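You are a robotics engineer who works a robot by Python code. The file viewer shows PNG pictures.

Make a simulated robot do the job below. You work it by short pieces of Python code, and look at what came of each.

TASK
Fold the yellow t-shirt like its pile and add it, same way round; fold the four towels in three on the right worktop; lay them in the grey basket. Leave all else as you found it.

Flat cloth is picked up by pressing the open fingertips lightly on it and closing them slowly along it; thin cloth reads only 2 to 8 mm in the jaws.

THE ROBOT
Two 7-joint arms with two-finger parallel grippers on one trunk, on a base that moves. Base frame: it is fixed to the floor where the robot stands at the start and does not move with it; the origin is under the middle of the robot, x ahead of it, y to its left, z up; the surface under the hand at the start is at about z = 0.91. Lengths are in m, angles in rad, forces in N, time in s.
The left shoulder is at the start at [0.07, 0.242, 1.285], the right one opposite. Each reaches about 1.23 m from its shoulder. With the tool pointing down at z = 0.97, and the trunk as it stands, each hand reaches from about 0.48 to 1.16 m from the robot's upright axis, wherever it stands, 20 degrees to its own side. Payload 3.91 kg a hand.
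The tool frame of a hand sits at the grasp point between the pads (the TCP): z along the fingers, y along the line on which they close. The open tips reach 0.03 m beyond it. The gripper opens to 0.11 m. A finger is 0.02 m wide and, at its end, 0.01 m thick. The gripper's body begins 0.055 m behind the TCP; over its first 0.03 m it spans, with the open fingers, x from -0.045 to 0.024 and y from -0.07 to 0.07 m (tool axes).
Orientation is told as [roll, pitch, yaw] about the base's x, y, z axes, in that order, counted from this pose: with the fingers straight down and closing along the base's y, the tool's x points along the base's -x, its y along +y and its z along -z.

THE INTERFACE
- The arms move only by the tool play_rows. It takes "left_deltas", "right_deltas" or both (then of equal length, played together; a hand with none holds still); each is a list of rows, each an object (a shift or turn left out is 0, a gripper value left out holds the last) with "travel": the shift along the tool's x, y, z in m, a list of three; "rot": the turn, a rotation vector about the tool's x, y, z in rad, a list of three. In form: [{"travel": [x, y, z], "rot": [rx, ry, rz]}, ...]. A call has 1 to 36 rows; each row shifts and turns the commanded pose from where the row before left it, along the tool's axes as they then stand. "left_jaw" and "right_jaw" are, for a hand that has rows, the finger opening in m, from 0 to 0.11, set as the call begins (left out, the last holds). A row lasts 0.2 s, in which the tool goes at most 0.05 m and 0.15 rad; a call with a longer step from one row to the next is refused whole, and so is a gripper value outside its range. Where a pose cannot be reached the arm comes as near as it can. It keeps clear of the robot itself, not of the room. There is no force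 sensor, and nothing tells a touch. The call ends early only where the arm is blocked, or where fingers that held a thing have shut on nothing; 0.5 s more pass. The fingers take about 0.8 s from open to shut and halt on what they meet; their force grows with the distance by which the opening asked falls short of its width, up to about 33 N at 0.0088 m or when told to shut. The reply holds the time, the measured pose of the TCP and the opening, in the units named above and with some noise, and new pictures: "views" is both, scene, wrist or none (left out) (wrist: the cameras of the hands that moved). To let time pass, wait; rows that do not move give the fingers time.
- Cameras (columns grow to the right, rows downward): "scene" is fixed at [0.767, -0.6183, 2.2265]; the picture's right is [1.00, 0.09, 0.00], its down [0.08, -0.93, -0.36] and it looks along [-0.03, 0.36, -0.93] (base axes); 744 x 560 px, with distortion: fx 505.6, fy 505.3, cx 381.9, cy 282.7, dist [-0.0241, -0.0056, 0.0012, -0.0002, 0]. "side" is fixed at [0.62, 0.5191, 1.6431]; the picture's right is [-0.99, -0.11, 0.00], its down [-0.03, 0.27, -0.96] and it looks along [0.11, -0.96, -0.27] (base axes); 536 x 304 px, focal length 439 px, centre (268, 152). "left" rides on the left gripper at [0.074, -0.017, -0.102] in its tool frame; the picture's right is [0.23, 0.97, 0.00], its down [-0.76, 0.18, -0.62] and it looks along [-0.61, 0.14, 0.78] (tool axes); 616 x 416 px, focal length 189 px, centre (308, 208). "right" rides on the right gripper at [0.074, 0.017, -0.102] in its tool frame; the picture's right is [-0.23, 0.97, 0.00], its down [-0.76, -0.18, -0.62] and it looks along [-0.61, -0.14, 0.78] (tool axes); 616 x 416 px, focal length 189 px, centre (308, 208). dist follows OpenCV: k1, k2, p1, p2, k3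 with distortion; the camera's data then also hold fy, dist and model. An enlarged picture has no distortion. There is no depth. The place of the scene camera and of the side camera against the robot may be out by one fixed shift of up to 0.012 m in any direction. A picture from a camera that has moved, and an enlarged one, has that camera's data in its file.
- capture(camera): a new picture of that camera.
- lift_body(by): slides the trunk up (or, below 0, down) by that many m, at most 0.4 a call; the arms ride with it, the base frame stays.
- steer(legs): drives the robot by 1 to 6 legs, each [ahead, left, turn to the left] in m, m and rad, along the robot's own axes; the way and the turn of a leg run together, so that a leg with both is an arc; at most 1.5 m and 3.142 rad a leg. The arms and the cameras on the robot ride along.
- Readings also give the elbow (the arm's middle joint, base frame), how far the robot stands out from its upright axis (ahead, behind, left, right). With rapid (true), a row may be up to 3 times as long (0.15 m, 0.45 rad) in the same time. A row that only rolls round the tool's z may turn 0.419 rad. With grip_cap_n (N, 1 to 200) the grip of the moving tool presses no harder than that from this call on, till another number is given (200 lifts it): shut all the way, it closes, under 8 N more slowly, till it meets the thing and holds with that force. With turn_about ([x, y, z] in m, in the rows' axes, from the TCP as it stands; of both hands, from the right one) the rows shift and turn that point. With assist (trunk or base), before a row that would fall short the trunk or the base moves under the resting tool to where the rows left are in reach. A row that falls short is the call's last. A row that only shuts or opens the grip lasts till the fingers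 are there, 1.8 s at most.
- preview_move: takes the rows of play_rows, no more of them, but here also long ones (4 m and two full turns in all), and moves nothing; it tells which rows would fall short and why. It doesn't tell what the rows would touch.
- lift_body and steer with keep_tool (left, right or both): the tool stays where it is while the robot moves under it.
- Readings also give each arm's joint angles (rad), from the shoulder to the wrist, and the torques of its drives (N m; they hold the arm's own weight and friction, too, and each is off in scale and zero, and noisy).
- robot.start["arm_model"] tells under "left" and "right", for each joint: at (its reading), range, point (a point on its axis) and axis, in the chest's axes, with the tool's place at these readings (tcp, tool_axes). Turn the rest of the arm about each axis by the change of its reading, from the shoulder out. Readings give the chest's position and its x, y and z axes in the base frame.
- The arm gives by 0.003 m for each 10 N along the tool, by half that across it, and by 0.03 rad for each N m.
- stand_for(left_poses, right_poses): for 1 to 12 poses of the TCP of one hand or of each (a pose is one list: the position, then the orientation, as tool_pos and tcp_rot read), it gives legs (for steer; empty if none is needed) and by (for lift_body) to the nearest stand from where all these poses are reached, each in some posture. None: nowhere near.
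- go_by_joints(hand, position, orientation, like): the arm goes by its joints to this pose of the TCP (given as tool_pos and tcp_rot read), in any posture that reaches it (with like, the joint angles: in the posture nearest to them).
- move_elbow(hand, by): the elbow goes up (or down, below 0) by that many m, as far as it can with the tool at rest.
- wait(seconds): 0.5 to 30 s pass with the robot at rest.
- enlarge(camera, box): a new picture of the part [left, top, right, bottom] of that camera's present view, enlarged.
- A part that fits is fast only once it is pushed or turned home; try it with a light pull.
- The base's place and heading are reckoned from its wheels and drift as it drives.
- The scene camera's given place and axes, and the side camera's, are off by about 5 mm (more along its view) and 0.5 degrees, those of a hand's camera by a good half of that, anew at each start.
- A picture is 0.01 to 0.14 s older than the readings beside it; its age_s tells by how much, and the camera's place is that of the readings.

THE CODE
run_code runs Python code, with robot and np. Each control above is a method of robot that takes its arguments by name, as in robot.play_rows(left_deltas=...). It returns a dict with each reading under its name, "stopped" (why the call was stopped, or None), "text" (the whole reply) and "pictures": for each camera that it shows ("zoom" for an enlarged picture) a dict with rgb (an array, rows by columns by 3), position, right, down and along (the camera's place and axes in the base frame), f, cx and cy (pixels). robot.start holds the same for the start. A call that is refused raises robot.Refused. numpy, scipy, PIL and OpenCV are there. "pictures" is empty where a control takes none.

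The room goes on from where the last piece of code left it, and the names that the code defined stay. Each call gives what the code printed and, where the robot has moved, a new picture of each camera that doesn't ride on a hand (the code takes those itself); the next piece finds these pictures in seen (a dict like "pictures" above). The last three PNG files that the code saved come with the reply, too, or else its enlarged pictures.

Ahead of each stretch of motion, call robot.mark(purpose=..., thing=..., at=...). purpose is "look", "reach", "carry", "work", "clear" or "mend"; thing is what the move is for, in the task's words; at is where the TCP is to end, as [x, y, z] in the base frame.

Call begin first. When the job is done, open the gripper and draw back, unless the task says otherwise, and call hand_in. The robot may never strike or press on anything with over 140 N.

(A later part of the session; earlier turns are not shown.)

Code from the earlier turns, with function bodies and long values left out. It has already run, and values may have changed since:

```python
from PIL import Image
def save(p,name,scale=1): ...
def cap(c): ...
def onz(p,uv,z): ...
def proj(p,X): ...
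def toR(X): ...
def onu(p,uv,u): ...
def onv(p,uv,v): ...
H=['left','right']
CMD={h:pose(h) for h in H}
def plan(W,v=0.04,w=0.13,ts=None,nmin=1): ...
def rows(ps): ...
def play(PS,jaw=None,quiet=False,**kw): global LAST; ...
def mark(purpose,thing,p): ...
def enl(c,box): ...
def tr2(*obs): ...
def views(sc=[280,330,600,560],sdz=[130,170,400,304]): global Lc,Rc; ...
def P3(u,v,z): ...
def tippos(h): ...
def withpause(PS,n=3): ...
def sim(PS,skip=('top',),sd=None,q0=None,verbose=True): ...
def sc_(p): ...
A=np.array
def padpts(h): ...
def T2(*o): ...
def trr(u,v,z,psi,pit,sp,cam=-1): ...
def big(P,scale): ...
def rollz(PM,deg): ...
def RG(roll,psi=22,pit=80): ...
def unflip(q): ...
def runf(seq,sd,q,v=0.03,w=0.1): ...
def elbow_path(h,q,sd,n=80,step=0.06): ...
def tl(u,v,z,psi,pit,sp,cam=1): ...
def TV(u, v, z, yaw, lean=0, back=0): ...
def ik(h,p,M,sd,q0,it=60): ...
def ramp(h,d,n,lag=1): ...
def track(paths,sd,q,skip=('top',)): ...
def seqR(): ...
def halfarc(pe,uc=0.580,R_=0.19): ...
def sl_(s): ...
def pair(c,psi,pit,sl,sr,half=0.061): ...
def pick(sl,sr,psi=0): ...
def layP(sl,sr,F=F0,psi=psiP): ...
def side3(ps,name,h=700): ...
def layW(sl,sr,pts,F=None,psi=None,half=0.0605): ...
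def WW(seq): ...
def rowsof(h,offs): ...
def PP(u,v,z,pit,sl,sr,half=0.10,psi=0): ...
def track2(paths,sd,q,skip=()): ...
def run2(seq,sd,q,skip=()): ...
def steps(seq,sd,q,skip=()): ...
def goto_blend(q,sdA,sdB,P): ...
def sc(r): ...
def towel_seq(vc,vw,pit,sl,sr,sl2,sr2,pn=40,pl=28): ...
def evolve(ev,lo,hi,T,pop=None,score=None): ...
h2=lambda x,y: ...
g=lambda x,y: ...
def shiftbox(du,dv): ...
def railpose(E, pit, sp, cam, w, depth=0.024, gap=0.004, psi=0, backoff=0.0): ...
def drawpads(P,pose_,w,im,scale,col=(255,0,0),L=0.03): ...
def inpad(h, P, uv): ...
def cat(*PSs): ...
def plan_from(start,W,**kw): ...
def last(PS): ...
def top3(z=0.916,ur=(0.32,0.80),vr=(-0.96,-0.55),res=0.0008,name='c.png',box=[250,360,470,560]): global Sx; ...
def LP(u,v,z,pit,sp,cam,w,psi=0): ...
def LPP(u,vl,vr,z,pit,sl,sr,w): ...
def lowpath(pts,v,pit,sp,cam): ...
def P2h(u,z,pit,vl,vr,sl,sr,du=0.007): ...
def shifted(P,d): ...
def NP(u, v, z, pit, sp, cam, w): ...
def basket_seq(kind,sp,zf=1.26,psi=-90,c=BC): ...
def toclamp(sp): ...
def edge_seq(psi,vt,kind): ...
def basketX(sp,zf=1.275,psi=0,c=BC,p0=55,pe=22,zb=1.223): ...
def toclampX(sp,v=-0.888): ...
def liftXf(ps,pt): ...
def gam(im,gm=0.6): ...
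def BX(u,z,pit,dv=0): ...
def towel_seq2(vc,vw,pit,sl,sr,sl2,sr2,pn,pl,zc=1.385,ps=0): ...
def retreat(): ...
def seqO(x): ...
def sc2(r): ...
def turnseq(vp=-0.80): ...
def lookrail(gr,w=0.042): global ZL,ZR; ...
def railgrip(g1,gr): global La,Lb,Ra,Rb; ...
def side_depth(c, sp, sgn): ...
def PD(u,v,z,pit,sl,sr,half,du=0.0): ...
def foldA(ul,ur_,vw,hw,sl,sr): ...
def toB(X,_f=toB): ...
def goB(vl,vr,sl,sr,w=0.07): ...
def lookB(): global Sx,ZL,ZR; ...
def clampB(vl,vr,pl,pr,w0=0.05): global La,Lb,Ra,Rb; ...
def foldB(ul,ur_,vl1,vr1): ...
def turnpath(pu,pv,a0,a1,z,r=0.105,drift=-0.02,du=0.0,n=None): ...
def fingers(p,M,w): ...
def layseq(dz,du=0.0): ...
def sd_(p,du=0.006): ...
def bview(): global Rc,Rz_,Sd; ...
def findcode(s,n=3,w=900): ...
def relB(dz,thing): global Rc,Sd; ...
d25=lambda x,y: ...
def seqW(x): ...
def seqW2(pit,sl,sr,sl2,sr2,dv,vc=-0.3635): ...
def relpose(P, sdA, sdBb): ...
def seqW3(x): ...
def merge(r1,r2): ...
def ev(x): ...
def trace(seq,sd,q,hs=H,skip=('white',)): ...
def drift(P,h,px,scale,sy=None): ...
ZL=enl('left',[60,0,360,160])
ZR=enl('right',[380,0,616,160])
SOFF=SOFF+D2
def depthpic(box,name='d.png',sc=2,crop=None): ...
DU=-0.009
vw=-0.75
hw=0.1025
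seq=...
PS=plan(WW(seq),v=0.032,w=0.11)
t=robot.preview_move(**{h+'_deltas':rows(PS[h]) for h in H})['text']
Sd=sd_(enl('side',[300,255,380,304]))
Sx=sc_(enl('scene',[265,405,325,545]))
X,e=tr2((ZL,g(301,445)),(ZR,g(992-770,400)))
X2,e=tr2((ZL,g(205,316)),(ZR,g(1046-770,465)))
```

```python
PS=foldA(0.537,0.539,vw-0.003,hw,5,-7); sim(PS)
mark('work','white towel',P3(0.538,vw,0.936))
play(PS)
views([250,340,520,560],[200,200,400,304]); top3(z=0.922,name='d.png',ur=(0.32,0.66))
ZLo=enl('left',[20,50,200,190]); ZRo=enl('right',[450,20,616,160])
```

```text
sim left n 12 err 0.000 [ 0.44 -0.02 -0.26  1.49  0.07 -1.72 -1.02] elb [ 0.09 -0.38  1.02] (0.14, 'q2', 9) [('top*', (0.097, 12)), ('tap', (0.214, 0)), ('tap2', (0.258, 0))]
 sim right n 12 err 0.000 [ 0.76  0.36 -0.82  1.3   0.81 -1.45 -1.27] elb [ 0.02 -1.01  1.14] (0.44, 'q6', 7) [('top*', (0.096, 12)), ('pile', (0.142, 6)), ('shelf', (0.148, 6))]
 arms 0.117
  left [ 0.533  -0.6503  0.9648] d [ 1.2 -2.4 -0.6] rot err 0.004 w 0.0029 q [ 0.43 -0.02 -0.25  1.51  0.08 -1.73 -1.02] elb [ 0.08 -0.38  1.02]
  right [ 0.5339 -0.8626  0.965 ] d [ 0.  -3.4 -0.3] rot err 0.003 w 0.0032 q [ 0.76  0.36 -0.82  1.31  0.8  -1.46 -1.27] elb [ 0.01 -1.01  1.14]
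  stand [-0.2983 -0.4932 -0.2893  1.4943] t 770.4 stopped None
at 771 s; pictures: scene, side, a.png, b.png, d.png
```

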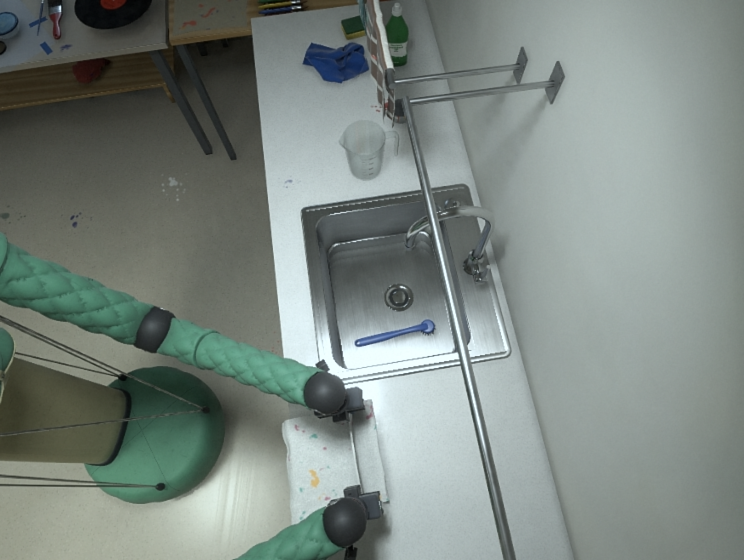

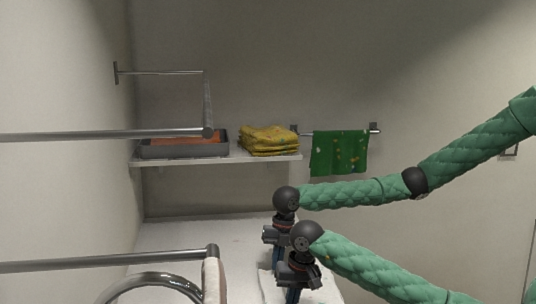

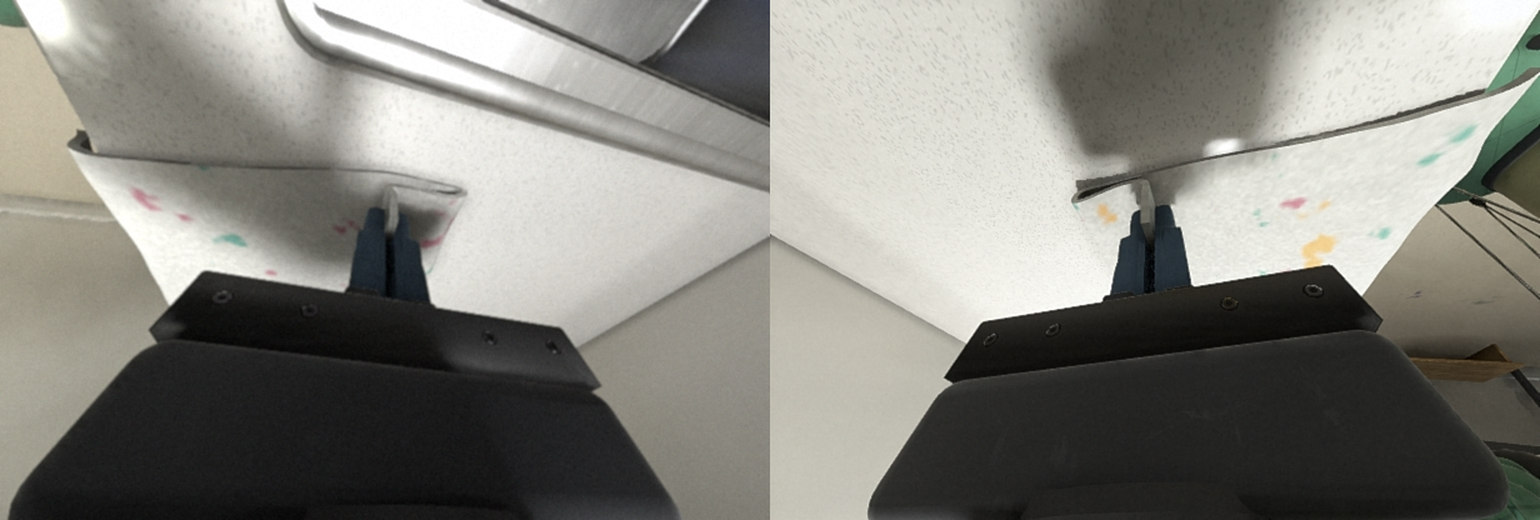

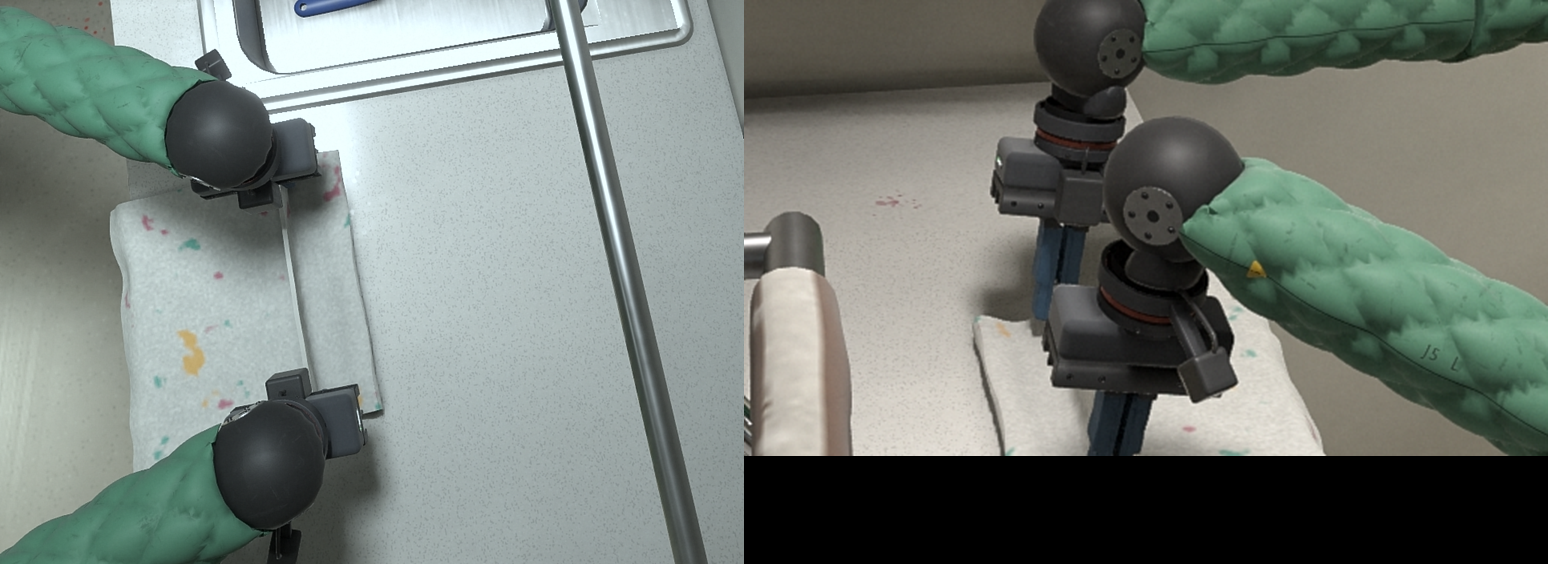

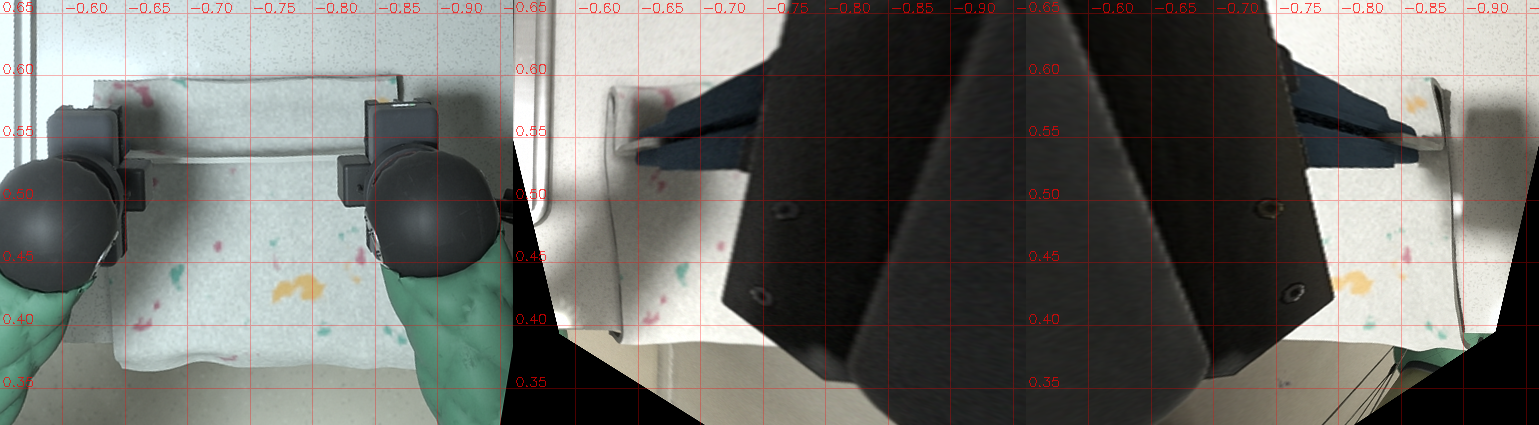

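```python
def goB(vl,vr,sl,sr,w=0.07,du=0.0,zl=0.872):
    st=dict(CMD); tp={h:tippos(h) for h in H}
    a={h:shifted(st[h],(-0.012,0,0.014)) for h in H}
    seq=[a,{'left':tl(0.495+du,(tp['left'][1]*2+vl)/3,0.978,0,18,6),'right':trr(0.50+du,(tp['right'][1]*2+vr)/3,0.978,0,18,sr-2)},
         {'left':tl(0.42+du,vl,0.975,0,42,sl),'right':trr(0.42+du,vr,0.975,0,42,sr)},LPP(0.346+du,vl,vr,0.90,62,sl,sr,w),LPP(0.35+du,vl,vr,zl,68,sl,sr,w)]
    return withpause(plan(WW(seq),v=0.03,w=0.12),3)
PS=goB(-0.661,-0.872,6,0,0.075,DU,0.866); sim(PS)
mark('reach','white towel',P3(0.375,-0.765,0.915))
play(PS,jaw=0.075)
lookB()
```

```text
sim left n 15 err 0.000 [-0.06  0.12 -0.63  1.83 -0.93 -0.96 -0.43] elb [-0.15 -0.24  0.95] (0.15, 'q2', 4) [('top*', (0.097, 3)), ('tap', (0.291, 0)), ('tap2', (0.343, 3))]
 sim right n 15 err 0.000 [ 0.04  0.57 -0.58  1.85 -0.24 -0.49 -0.77] elb [-0.32 -1.02  1.03] (0.53, 'q6', 4) [('top*', (0.096, 0)), ('shelf', (0.162, 4)), ('pile', (0.163, 4))]
 arms 0.107
  left [ 0.3282 -0.66    0.9115] d [ 0.8 -2.1 -0.4] rot err 0.008 w 0.0748 q [-0.06  0.13 -0.62  1.83 -0.91 -0.95 -0.44] elb [-0.15 -0.24  0.96]
  right [ 0.3283 -0.8752  0.9113] d [ 1.  -3.2 -0.7] rot err 0.005 w 0.0755 q [ 0.05  0.56 -0.58  1.84 -0.24 -0.49 -0.78] elb [-0.33 -1.02  1.03]
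  stand [-0.2983 -0.4932 -0.2893  1.4946] t 775.8 stopped None
at 776 s; pictures: scene, side, a.png, b.png
```

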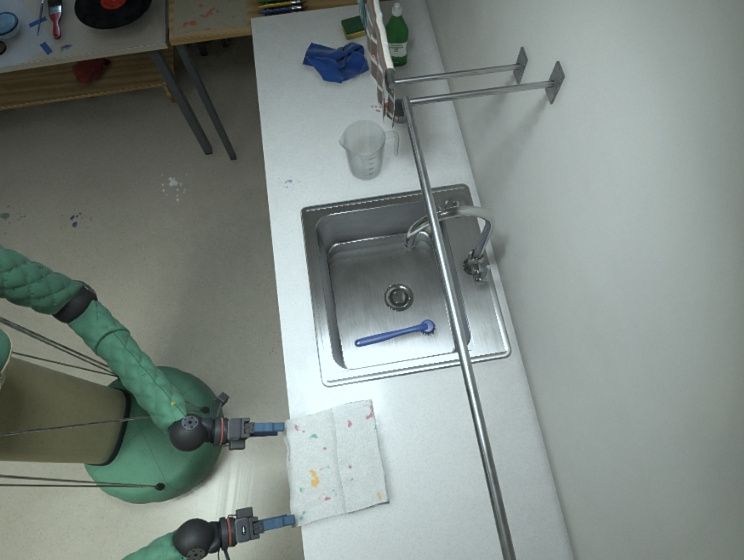

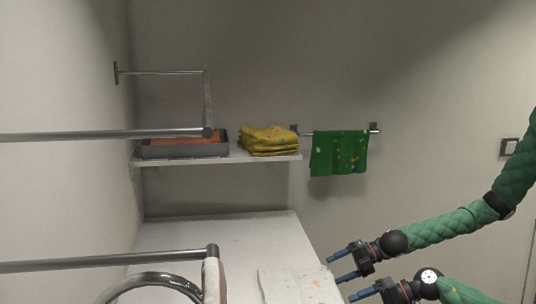

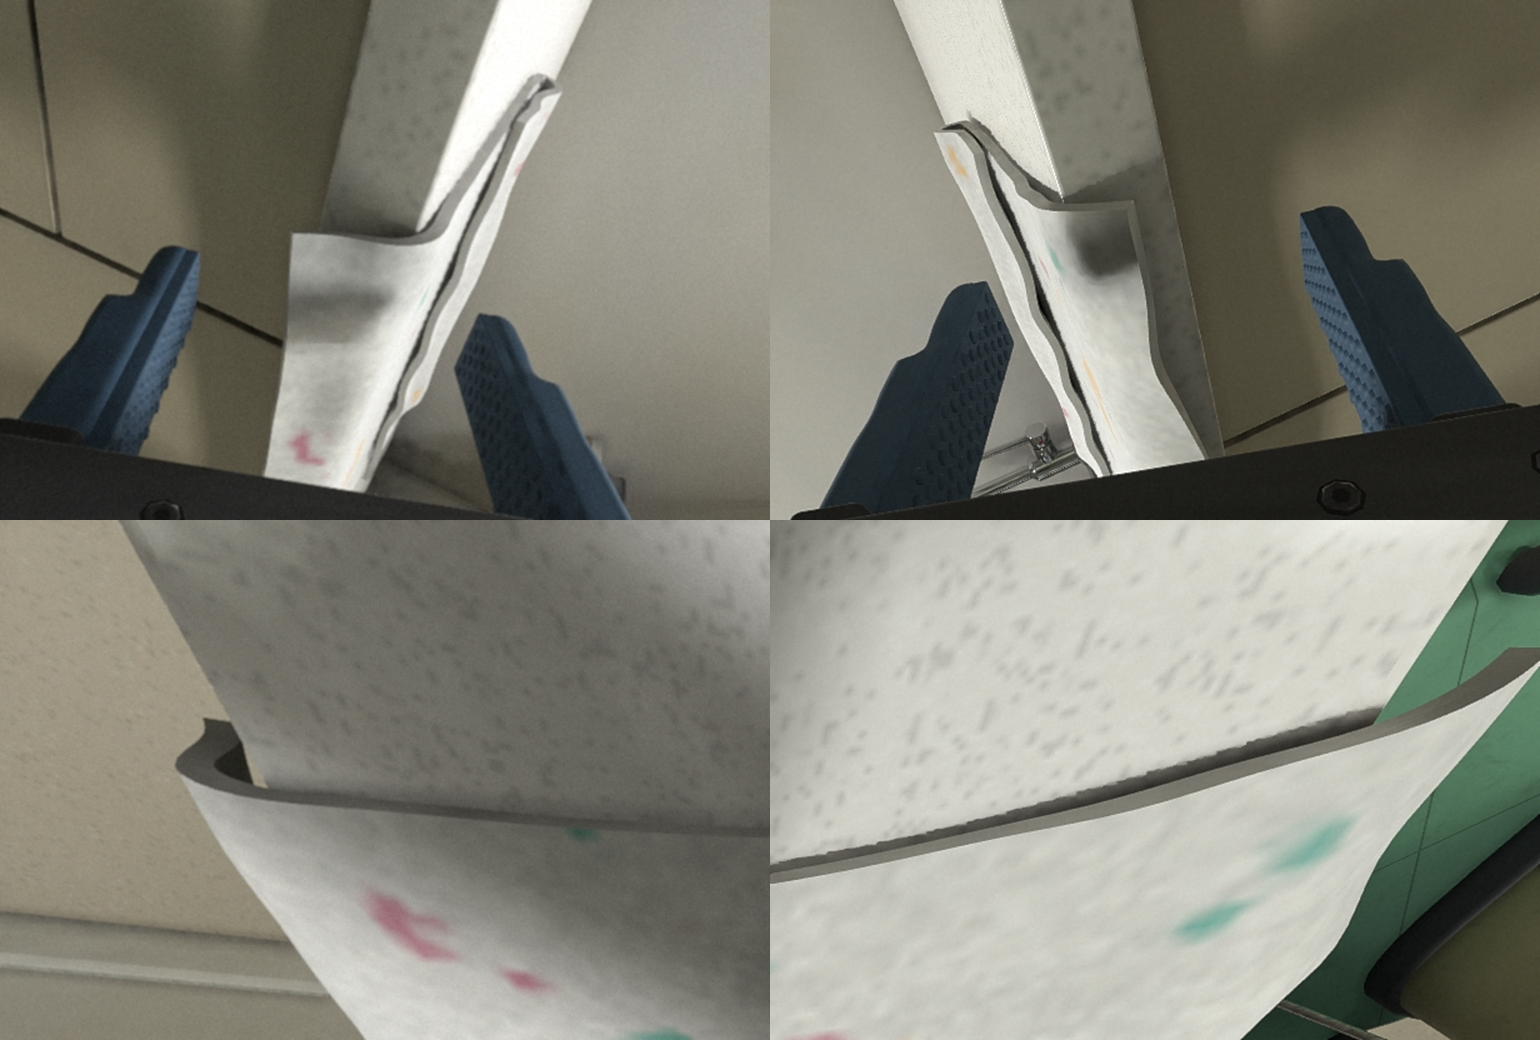

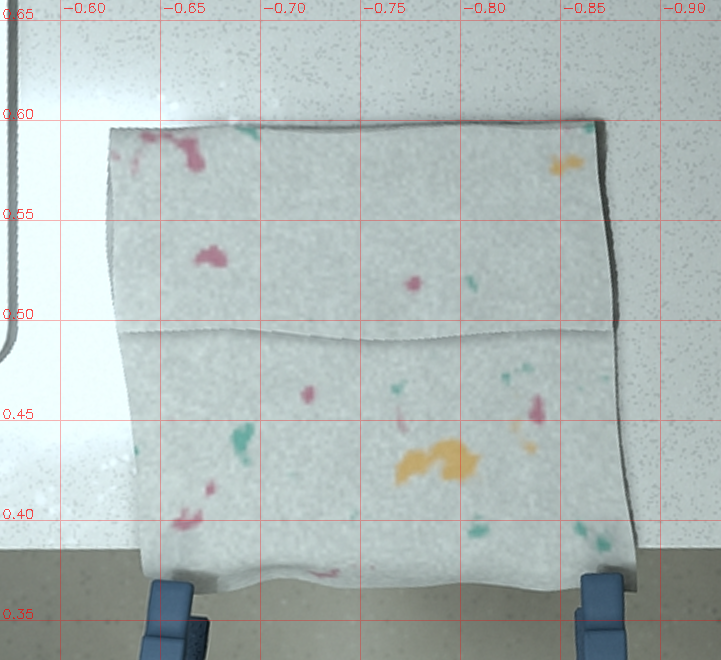

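```python
print('BL',T2((ZL,g(293,235)),(ZLo,g(205,718-520))))
uv=proj(Sx,toB(P3(0.364,-0.888,0.92)))[0]
print('BR',T2((ZR,g(1131-770,204)),(Sx,uv)))
print('edge',toR(onz(ZLo,g(232,718-520),0.9108)),toR(onz(ZRo,g(1400-770,680-520),0.9108)))
print('edge2',T2((ZL,g(420,228)),(ZLo,g(265,785-520))),T2((ZR,g(1063-770,197)),(ZRo,g(1380-770,712-520))))
print('left edge line',[onu(ZL,g(*p),0.366).round(3) for p in ((293,235),(289,300),(280,380),(267,470))])
print('right edge line',[onu(ZR,g(p[0]-770,p[1]),0.364).round(3) for p in ((1131,204),(1143,270),(1152,340),(1170,400))])
print([ (h,sorted(padpts(h).values(),key=lambda X:X[2])[0].round(3)) for h in H])
```

```text
BL (array([ 0.359, -0.646,  0.88 ]), array([0.0009, 0.0009]))
BR (array([ 0.361, -0.893,  0.898]), array([0.0035, 0.0035]))
edge [ 0.3878 -0.6305  0.9108] [ 0.3853 -0.9     0.9108]
edge2 (array([ 0.385, -0.643,  0.908]), array([0.0003, 0.0003])) (array([ 0.384, -0.896,  0.91 ]), array([0.0001, 0.0001]))
left edge line [array([ 0.366, -0.651,  0.878]), array([ 0.366, -0.672,  0.88 ]), array([ 0.366, -0.705,  0.883]), array([ 0.366, -0.755,  0.885])]
right edge line [array([ 0.364, -0.895,  0.898]), array([ 0.364, -0.878,  0.899]), array([ 0.364, -0.857,  0.902]), array([ 0.364, -0.835,  0.901])]
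[('left', array([ 0.343, -0.653,  0.865])), ('right', array([ 0.342, -0.865,  0.865]))]
at 776 s; pictures: none, as the robot has not moved
```

```python
clampB(-0.664,-0.871,[(0.371,0.865),(0.379,0.873),(0.376,0.891),(0.367,0.904)],[(0.368,0.874),(0.377,0.885),(0.378,0.896),(0.377,0.903)])
depthpic([255,405,335,535],'b.png',1.6,(250,900))
```

```text
left [ 0.3433 -0.6636  0.9331] d [ 0.5 -2.7 -0.3] rot err 0.006 w 0.0029 q [-0.04  0.12 -0.61  1.85 -0.87 -0.97 -0.49] elb [-0.14 -0.25  0.96]
  right [ 0.3525 -0.8748  0.9318] d [-0.  -3.8 -0.6] rot err 0.005 w 0.0029 q [ 0.11  0.56 -0.61  1.84 -0.19 -0.53 -0.79] elb [-0.3  -1.03  1.03]
  stand [-0.2983 -0.4932 -0.2893  1.4946] t 781.1 stopped None
left [ 0.3704 -0.664   0.9222]
right [ 0.3804 -0.871   0.9212]
at 781 s; pictures: scene, side, a.png, b.png
```

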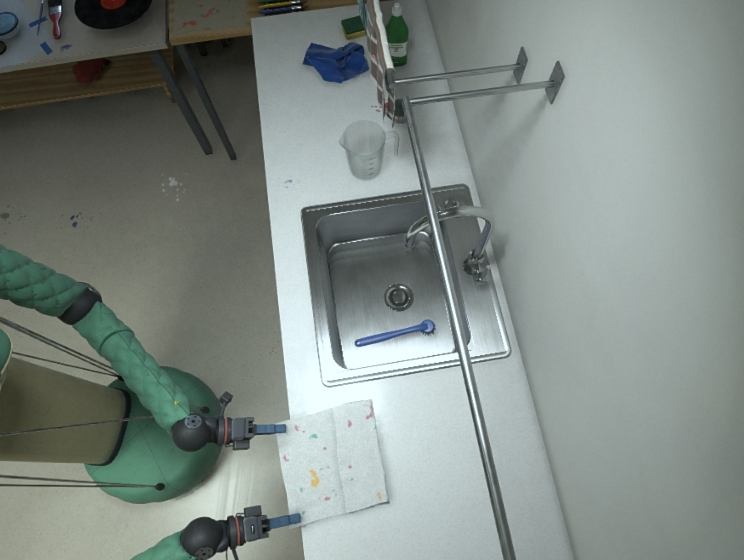

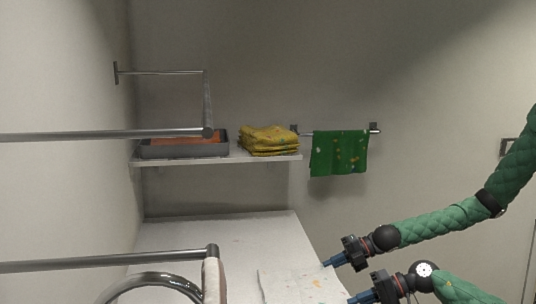

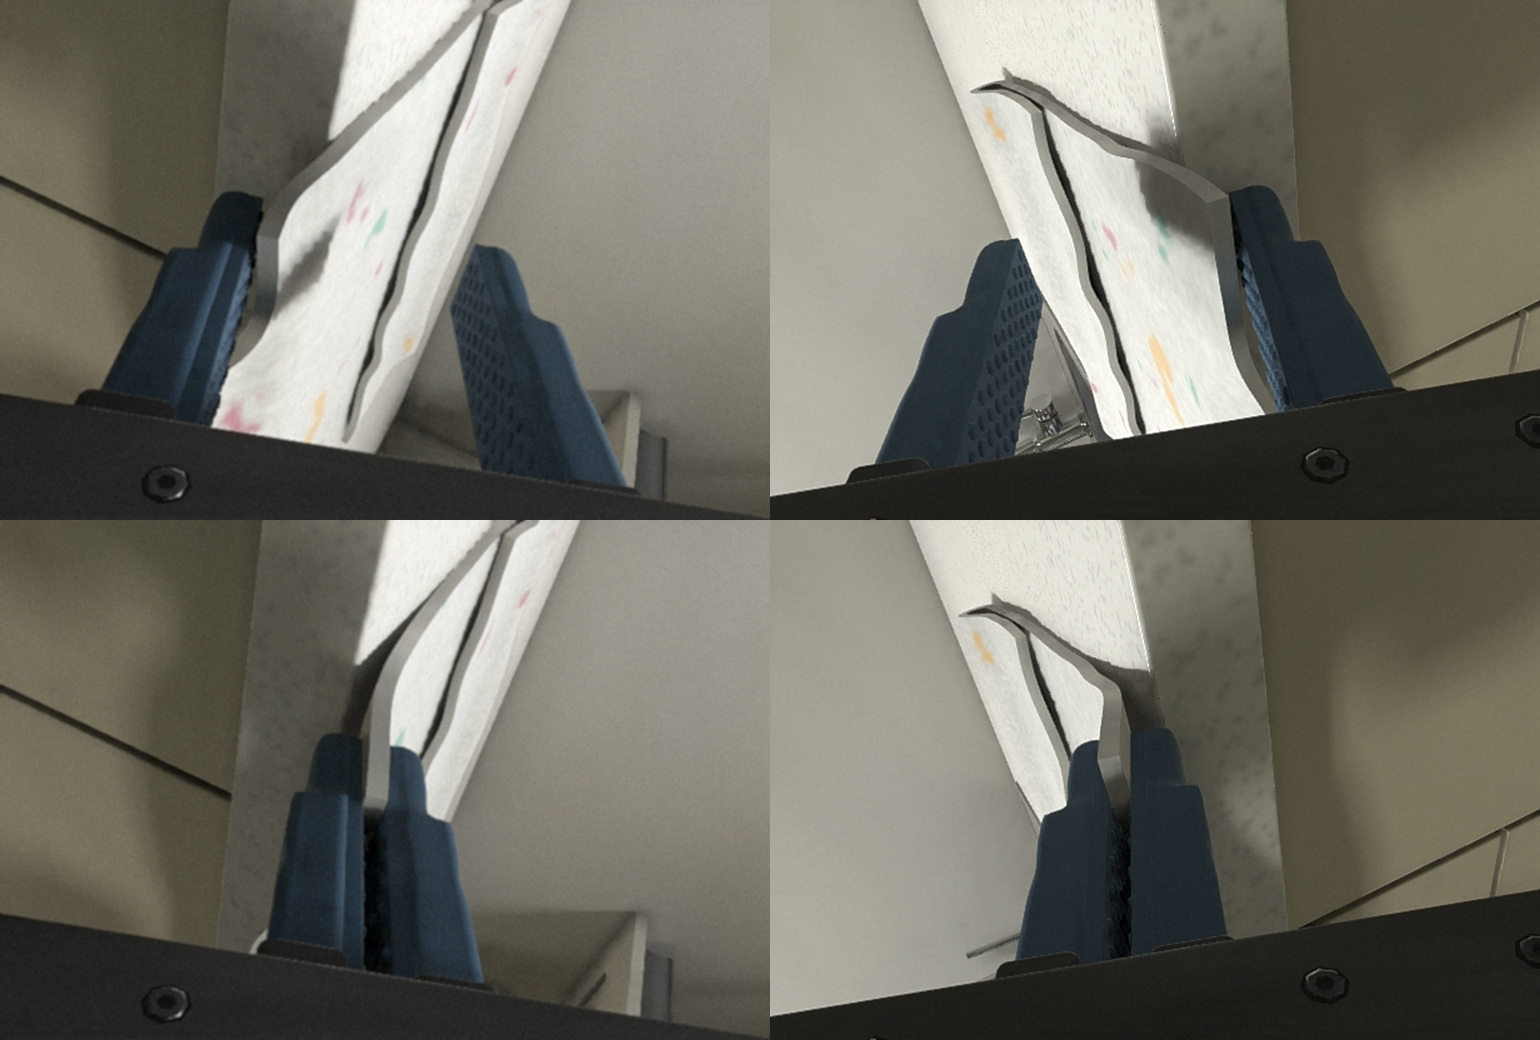

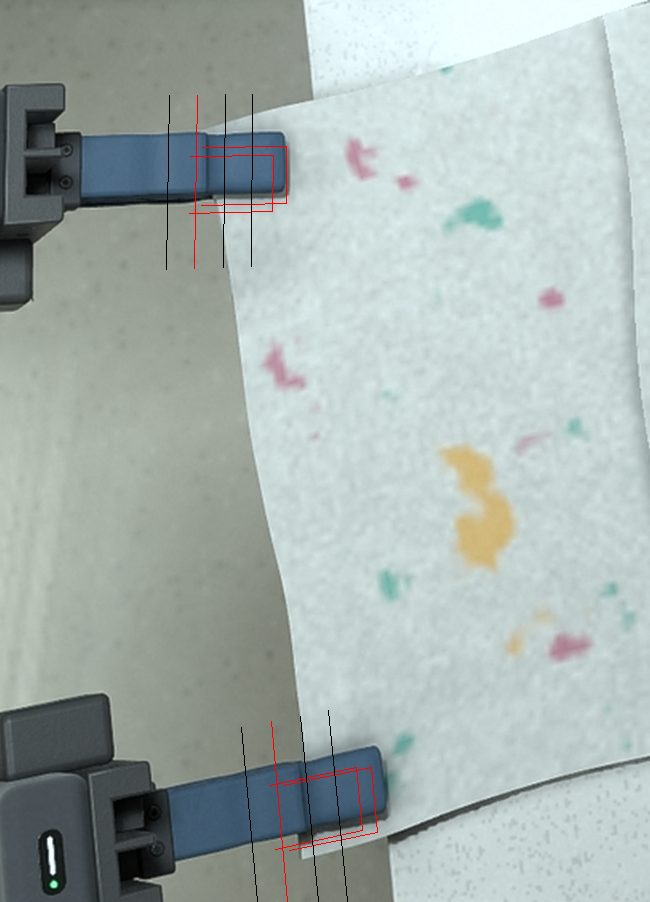

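```python
def foldB(ul,ur_,vl1,vr1,d=0.0):
    t0={h:tippos(h) for h in H}; vl0,vr0=t0['left'][1],t0['right'][1]; um=(ul+ur_)/2; du=(ur_-ul)/2; du0=(t0['right'][0]-t0['left'][0])/2
    seq=[]
    for u,z,pit,s,sr in ((0.398+d,0.96,58,0.05,0),(0.428+d,0.992,44,0.2,0),(0.468+d,1.008,27,0.45,1),(um-0.046,1.0,10,0.7,2),(um-0.014,0.973,-1,0.92,3),(um,0.944,-6,1,3)):
        seq.append(P2h(u,z,pit,vl0+(vl1-vl0)*s,vr0+(vr1-vr0)*s,6,sr,du0+(du-du0)*s))
    return plan(WW(seq),v=0.025,w=0.12)
PS=foldB(0.558,0.560,-0.643,-0.850,-0.003); sim(PS)
mark('work','white towel',P3(0.559,-0.747,0.944))
play(PS)
ZL=enl('left',[210,100,380,200]); ZR=enl('right',[255,100,425,200])
Image.fromarray(np.hstack([big(ZL,1.25),big(ZR,1.25)])).save('a.png')
SOFF=SOFF+A([0,-0.005,0])
Lc=cap('left');Rc=cap('right'); top3(z=0.928,name='d.png',ur=(0.42,0.66))
```

```text
sim left n 16 err 0.000 [ 0.56 -0.07 -0.13  1.3   0.16 -1.91 -1.08] elb [ 0.14 -0.41  1.06] (0.09, 'q6', 14) [('top*', (0.1, 0)), ('tap', (0.245, 16)), ('tap2', (0.291, 16))]
 sim right n 16 err 0.000 [ 0.92  0.24 -0.94  1.04  0.79 -1.69 -1.27] elb [ 0.1  -0.96  1.19] (0.32, 'q6', 16) [('top*', (0.092, 0)), ('shelf', (0.168, 9)), ('pile', (0.169, 13))]
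 arms 0.095
  left [ 0.5612 -0.6422  0.9731] d [ 0.1 -2.4 -0.6] rot err 0.005 w 0.0029 q [ 0.55 -0.05 -0.15  1.32  0.18 -1.91 -1.06] elb [ 0.13 -0.41  1.06]
  right [ 0.5632 -0.8511  0.9732] d [ 0.1 -2.7 -0.6] rot err 0.007 w 0.0029 q [ 0.91  0.23 -0.93  1.07  0.78 -1.7  -1.26] elb [ 0.09 -0.97  1.19]
  stand [-0.2983 -0.4932 -0.2893  1.4945] t 784.9 stopped None
at 785 s; pictures: scene, side, a.png, d.png
```

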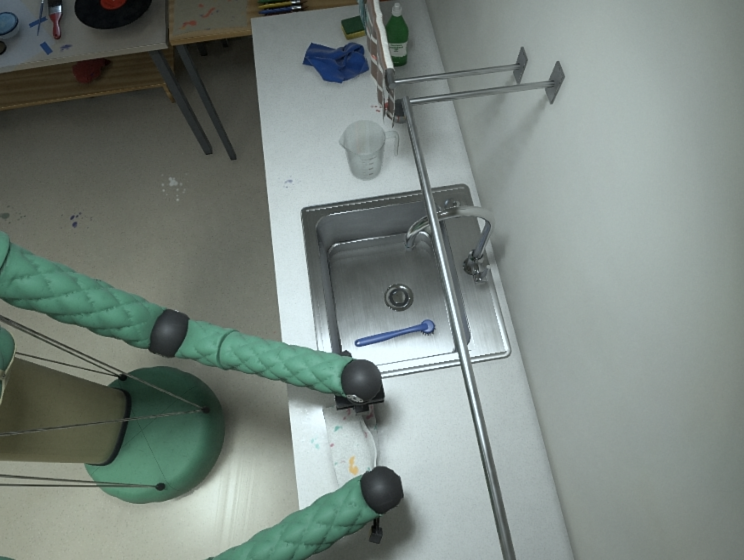

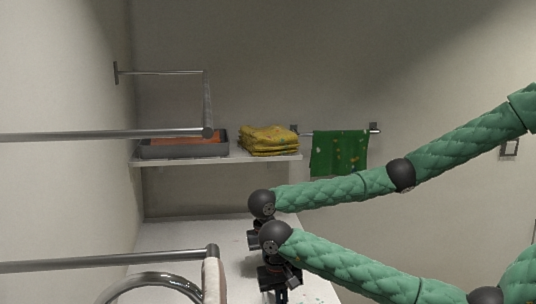

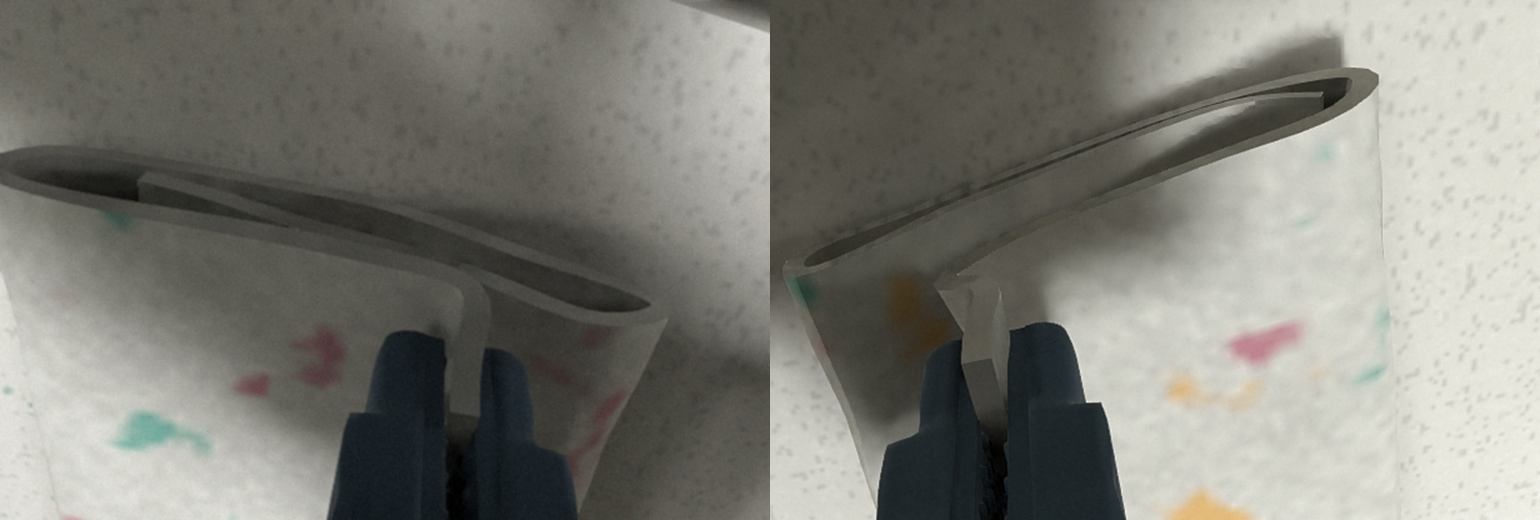

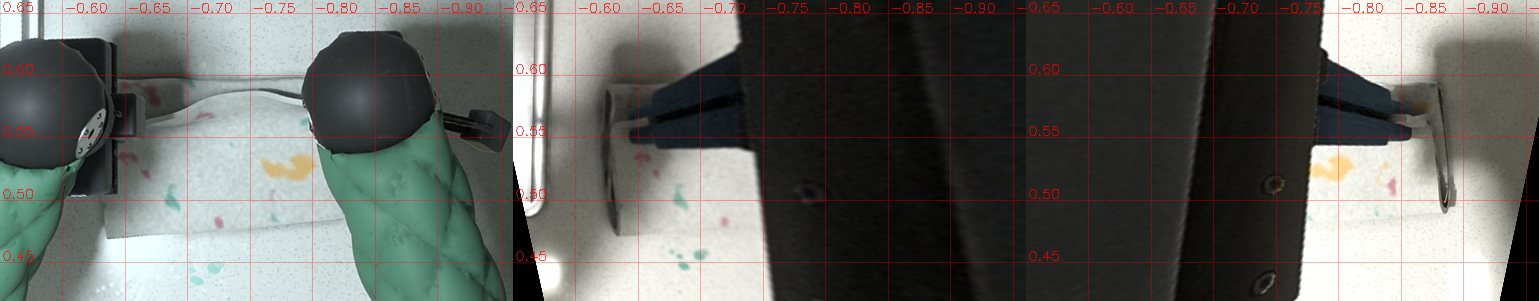

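```python
st=dict(CMD)
vp=-0.803; pu=0.539
W={'left':[shifted(CMD['left'],(0.011,0,0.02)),tl(0.54,-0.595,1.01,0,14,4),tl(0.465,-0.505,1.08,0,45,0),tl(0.425,-0.435,1.14,0,70,0)],
   'right':[shifted(CMD['right'],(0.008,0,0.012)),trr(0.553,-0.83,0.965,0,-3,2),trr(0.542,vp-0.004,0.958,0,0,0),trr(pu,vp,0.945,0,0,0)]}
PS=withpause(plan(W,v=0.035,w=0.12),2); sim(PS)
mark('reach','white towel',P3(pu,vp,0.95))
play(PS,jaw={'left':0.06,'right':0.056})
Lc=cap('left');Rc=cap('right'); top3(z=0.928,name='d.png',ur=(0.42,0.66))
ZR=enl('right',[190,0,470,240]); save(ZR,'a.png',1.5)
```

```text
sim left n 16 err 0.000 [-0.04  0.34 -0.3   2.31 -0.46 -1.2  -0.85] elb [-0.09 -0.12  0.98] (0.09, 'q6', 3) [('top*', (0.109, 2)), ('tap', (0.238, 3)), ('tap2', (0.279, 4))]
 sim right n 16 err 0.000 [ 0.84  0.26 -0.91  1.23  0.76 -1.65 -1.18] elb [ 0.07 -0.97  1.15] (0.3, 'q6', 4) [('top*', (0.109, 2)), ('pile', (0.175, 4)), ('shelf', (0.178, 3))]
 arms 0.095
  left [ 0.3978 -0.4378  1.1497] d [ 1.  -2.8 -0.6] rot err 0.004 w 0.0598 q [-0.05  0.33 -0.28  2.32 -0.45 -1.19 -0.86] elb [-0.11 -0.13  0.98]
  right [ 0.5393 -0.8063  0.9748] d [ 0.3 -3.3 -0.2] rot err 0.004 w 0.0565 q [ 0.84  0.26 -0.91  1.23  0.76 -1.65 -1.18] elb [ 0.06 -0.97  1.16]
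  stand [-0.2983 -0.4932 -0.2893  1.4943] t 790.0 stopped None
at 790 s; pictures: scene, side, d.png, a.png
```

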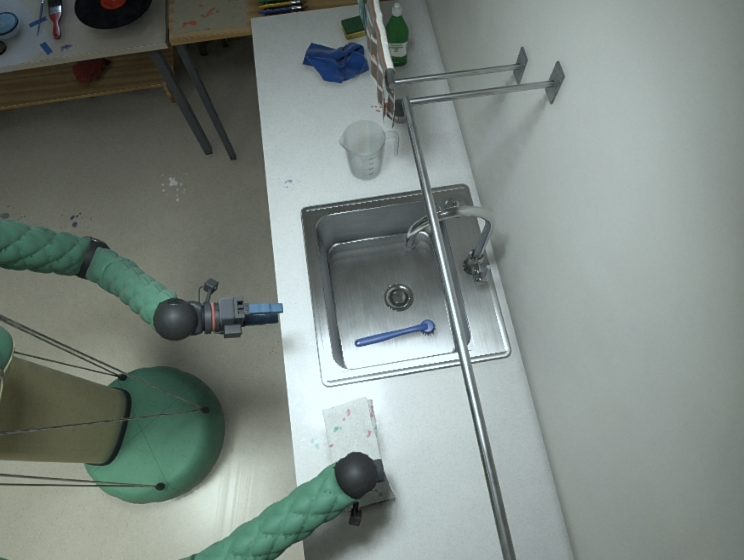

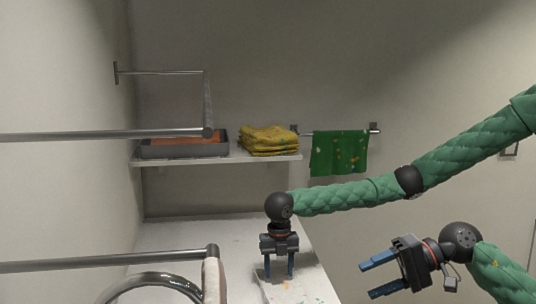

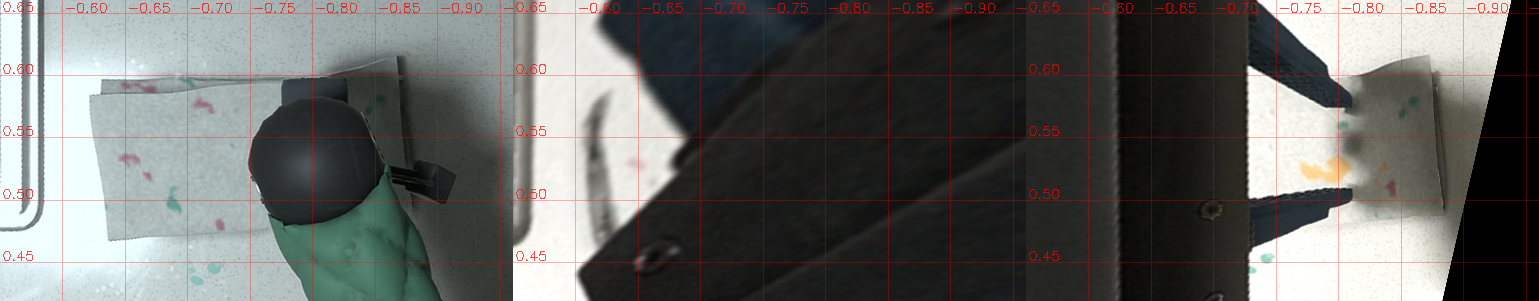

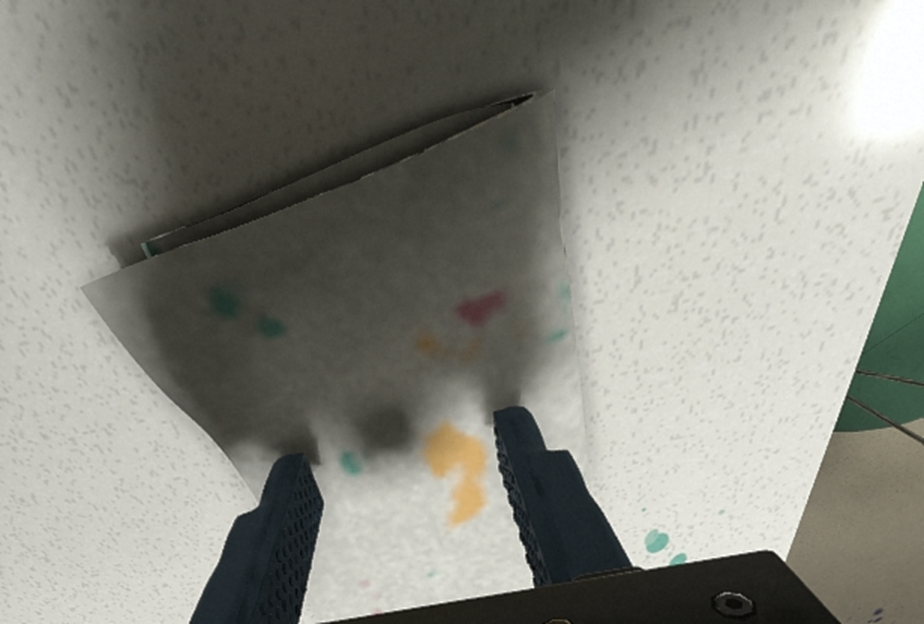

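```python
def turnpath(pu,pv,a0,a1,z,r=0.105,drift=-0.02,du=0.0,af=-90):
    n=max(2,int(abs(a1-a0)/15)); out=[]
    for a in np.linspace(a0,a1,n+1)[1:]:
        s=a/af; t=np.radians(a)
        out.append(trr(pu+r*np.sin(t)+du*s,pv+r-r*np.cos(t)+drift*s,z,a,0,0))
    return out
pu=0.543; zc=0.921
P0=plan({'right':[trr(pu,vp,zc,0,0,0)]},v=0.012)
P1=plan_from(last(P0),{'right':turnpath(pu,vp,0,-97,zc,drift=-0.032,du=-0.016,af=-97)},v=0.015,w=0.1)
sim(cat(P0,P1)); print(robot.preview_move(right_deltas=rows(cat(P0,P1)['right']))['text'])
mark('work','white towel',(0.423,-0.72,zc+0.03))
play(P0)
```

```text
sim right n 22 err 0.000 [ 0.48  0.12 -0.6   1.55  0.37 -1.87  0.46] elb [-0.04 -0.86  1.03] (0.14, 'q6', 22) [('top*', (0.093, 22)), ('shelf', (0.207, 0)), ('pile', (0.208, 0))]
 arms 0.200
every row is in reach
  left [ 0.3976 -0.4377  1.15  ] d [ 0.8 -2.7 -0.3] rot err 0.004 w 0.0598 q [-0.05  0.33 -0.28  2.32 -0.45 -1.19 -0.86] elb [-0.1  -0.13  0.98]
  right [ 0.5435 -0.8059  0.9527] d [ 0.5 -2.9  1.7] rot err 0.004 w 0.0564 q [ 0.83  0.24 -0.92  1.18  0.75 -1.61 -1.2 ] elb [ 0.06 -0.96  1.15]
  stand [-0.2982 -0.4932 -0.2893  1.4944] t 790.9 stopped None
at 791 s; pictures: scene, side
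```

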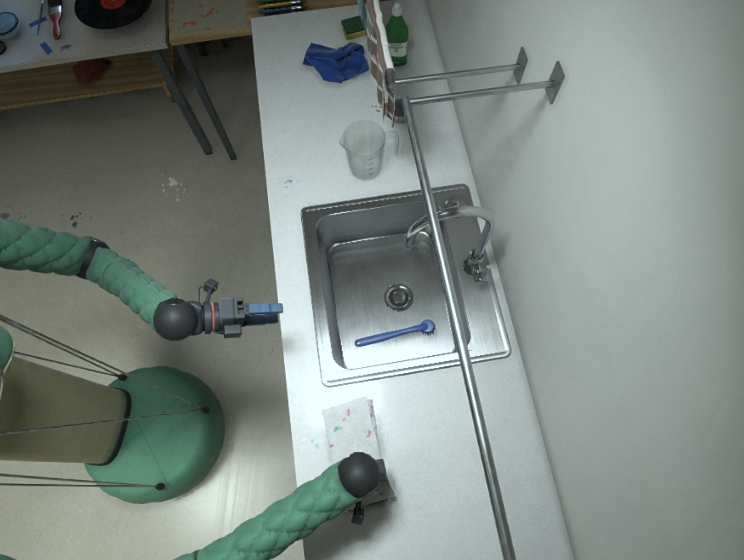

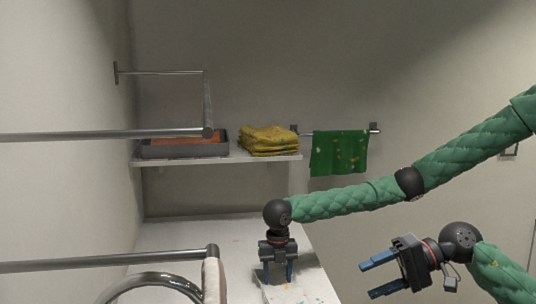

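```python
play(P1)
views(); top3(z=0.92)
```

```text
left [ 0.3979 -0.4375  1.1496] d [ 1.1 -2.5 -0.7] rot err 0.004 w 0.0598 q [-0.05  0.33 -0.28  2.31 -0.45 -1.19 -0.86] elb [-0.1  -0.13  0.98]
  right [ 0.4233 -0.7206  0.9523] d [ 0.5 -3.4  1.3] rot err 0.004 w 0.0564 q [ 0.48  0.11 -0.6   1.54  0.36 -1.87  0.45] elb [-0.05 -0.87  1.03]
  stand [-0.2983 -0.4932 -0.2893  1.4943] t 795.0 stopped None
at 795 s; pictures: scene, side, a.png, b.png, c.png
```

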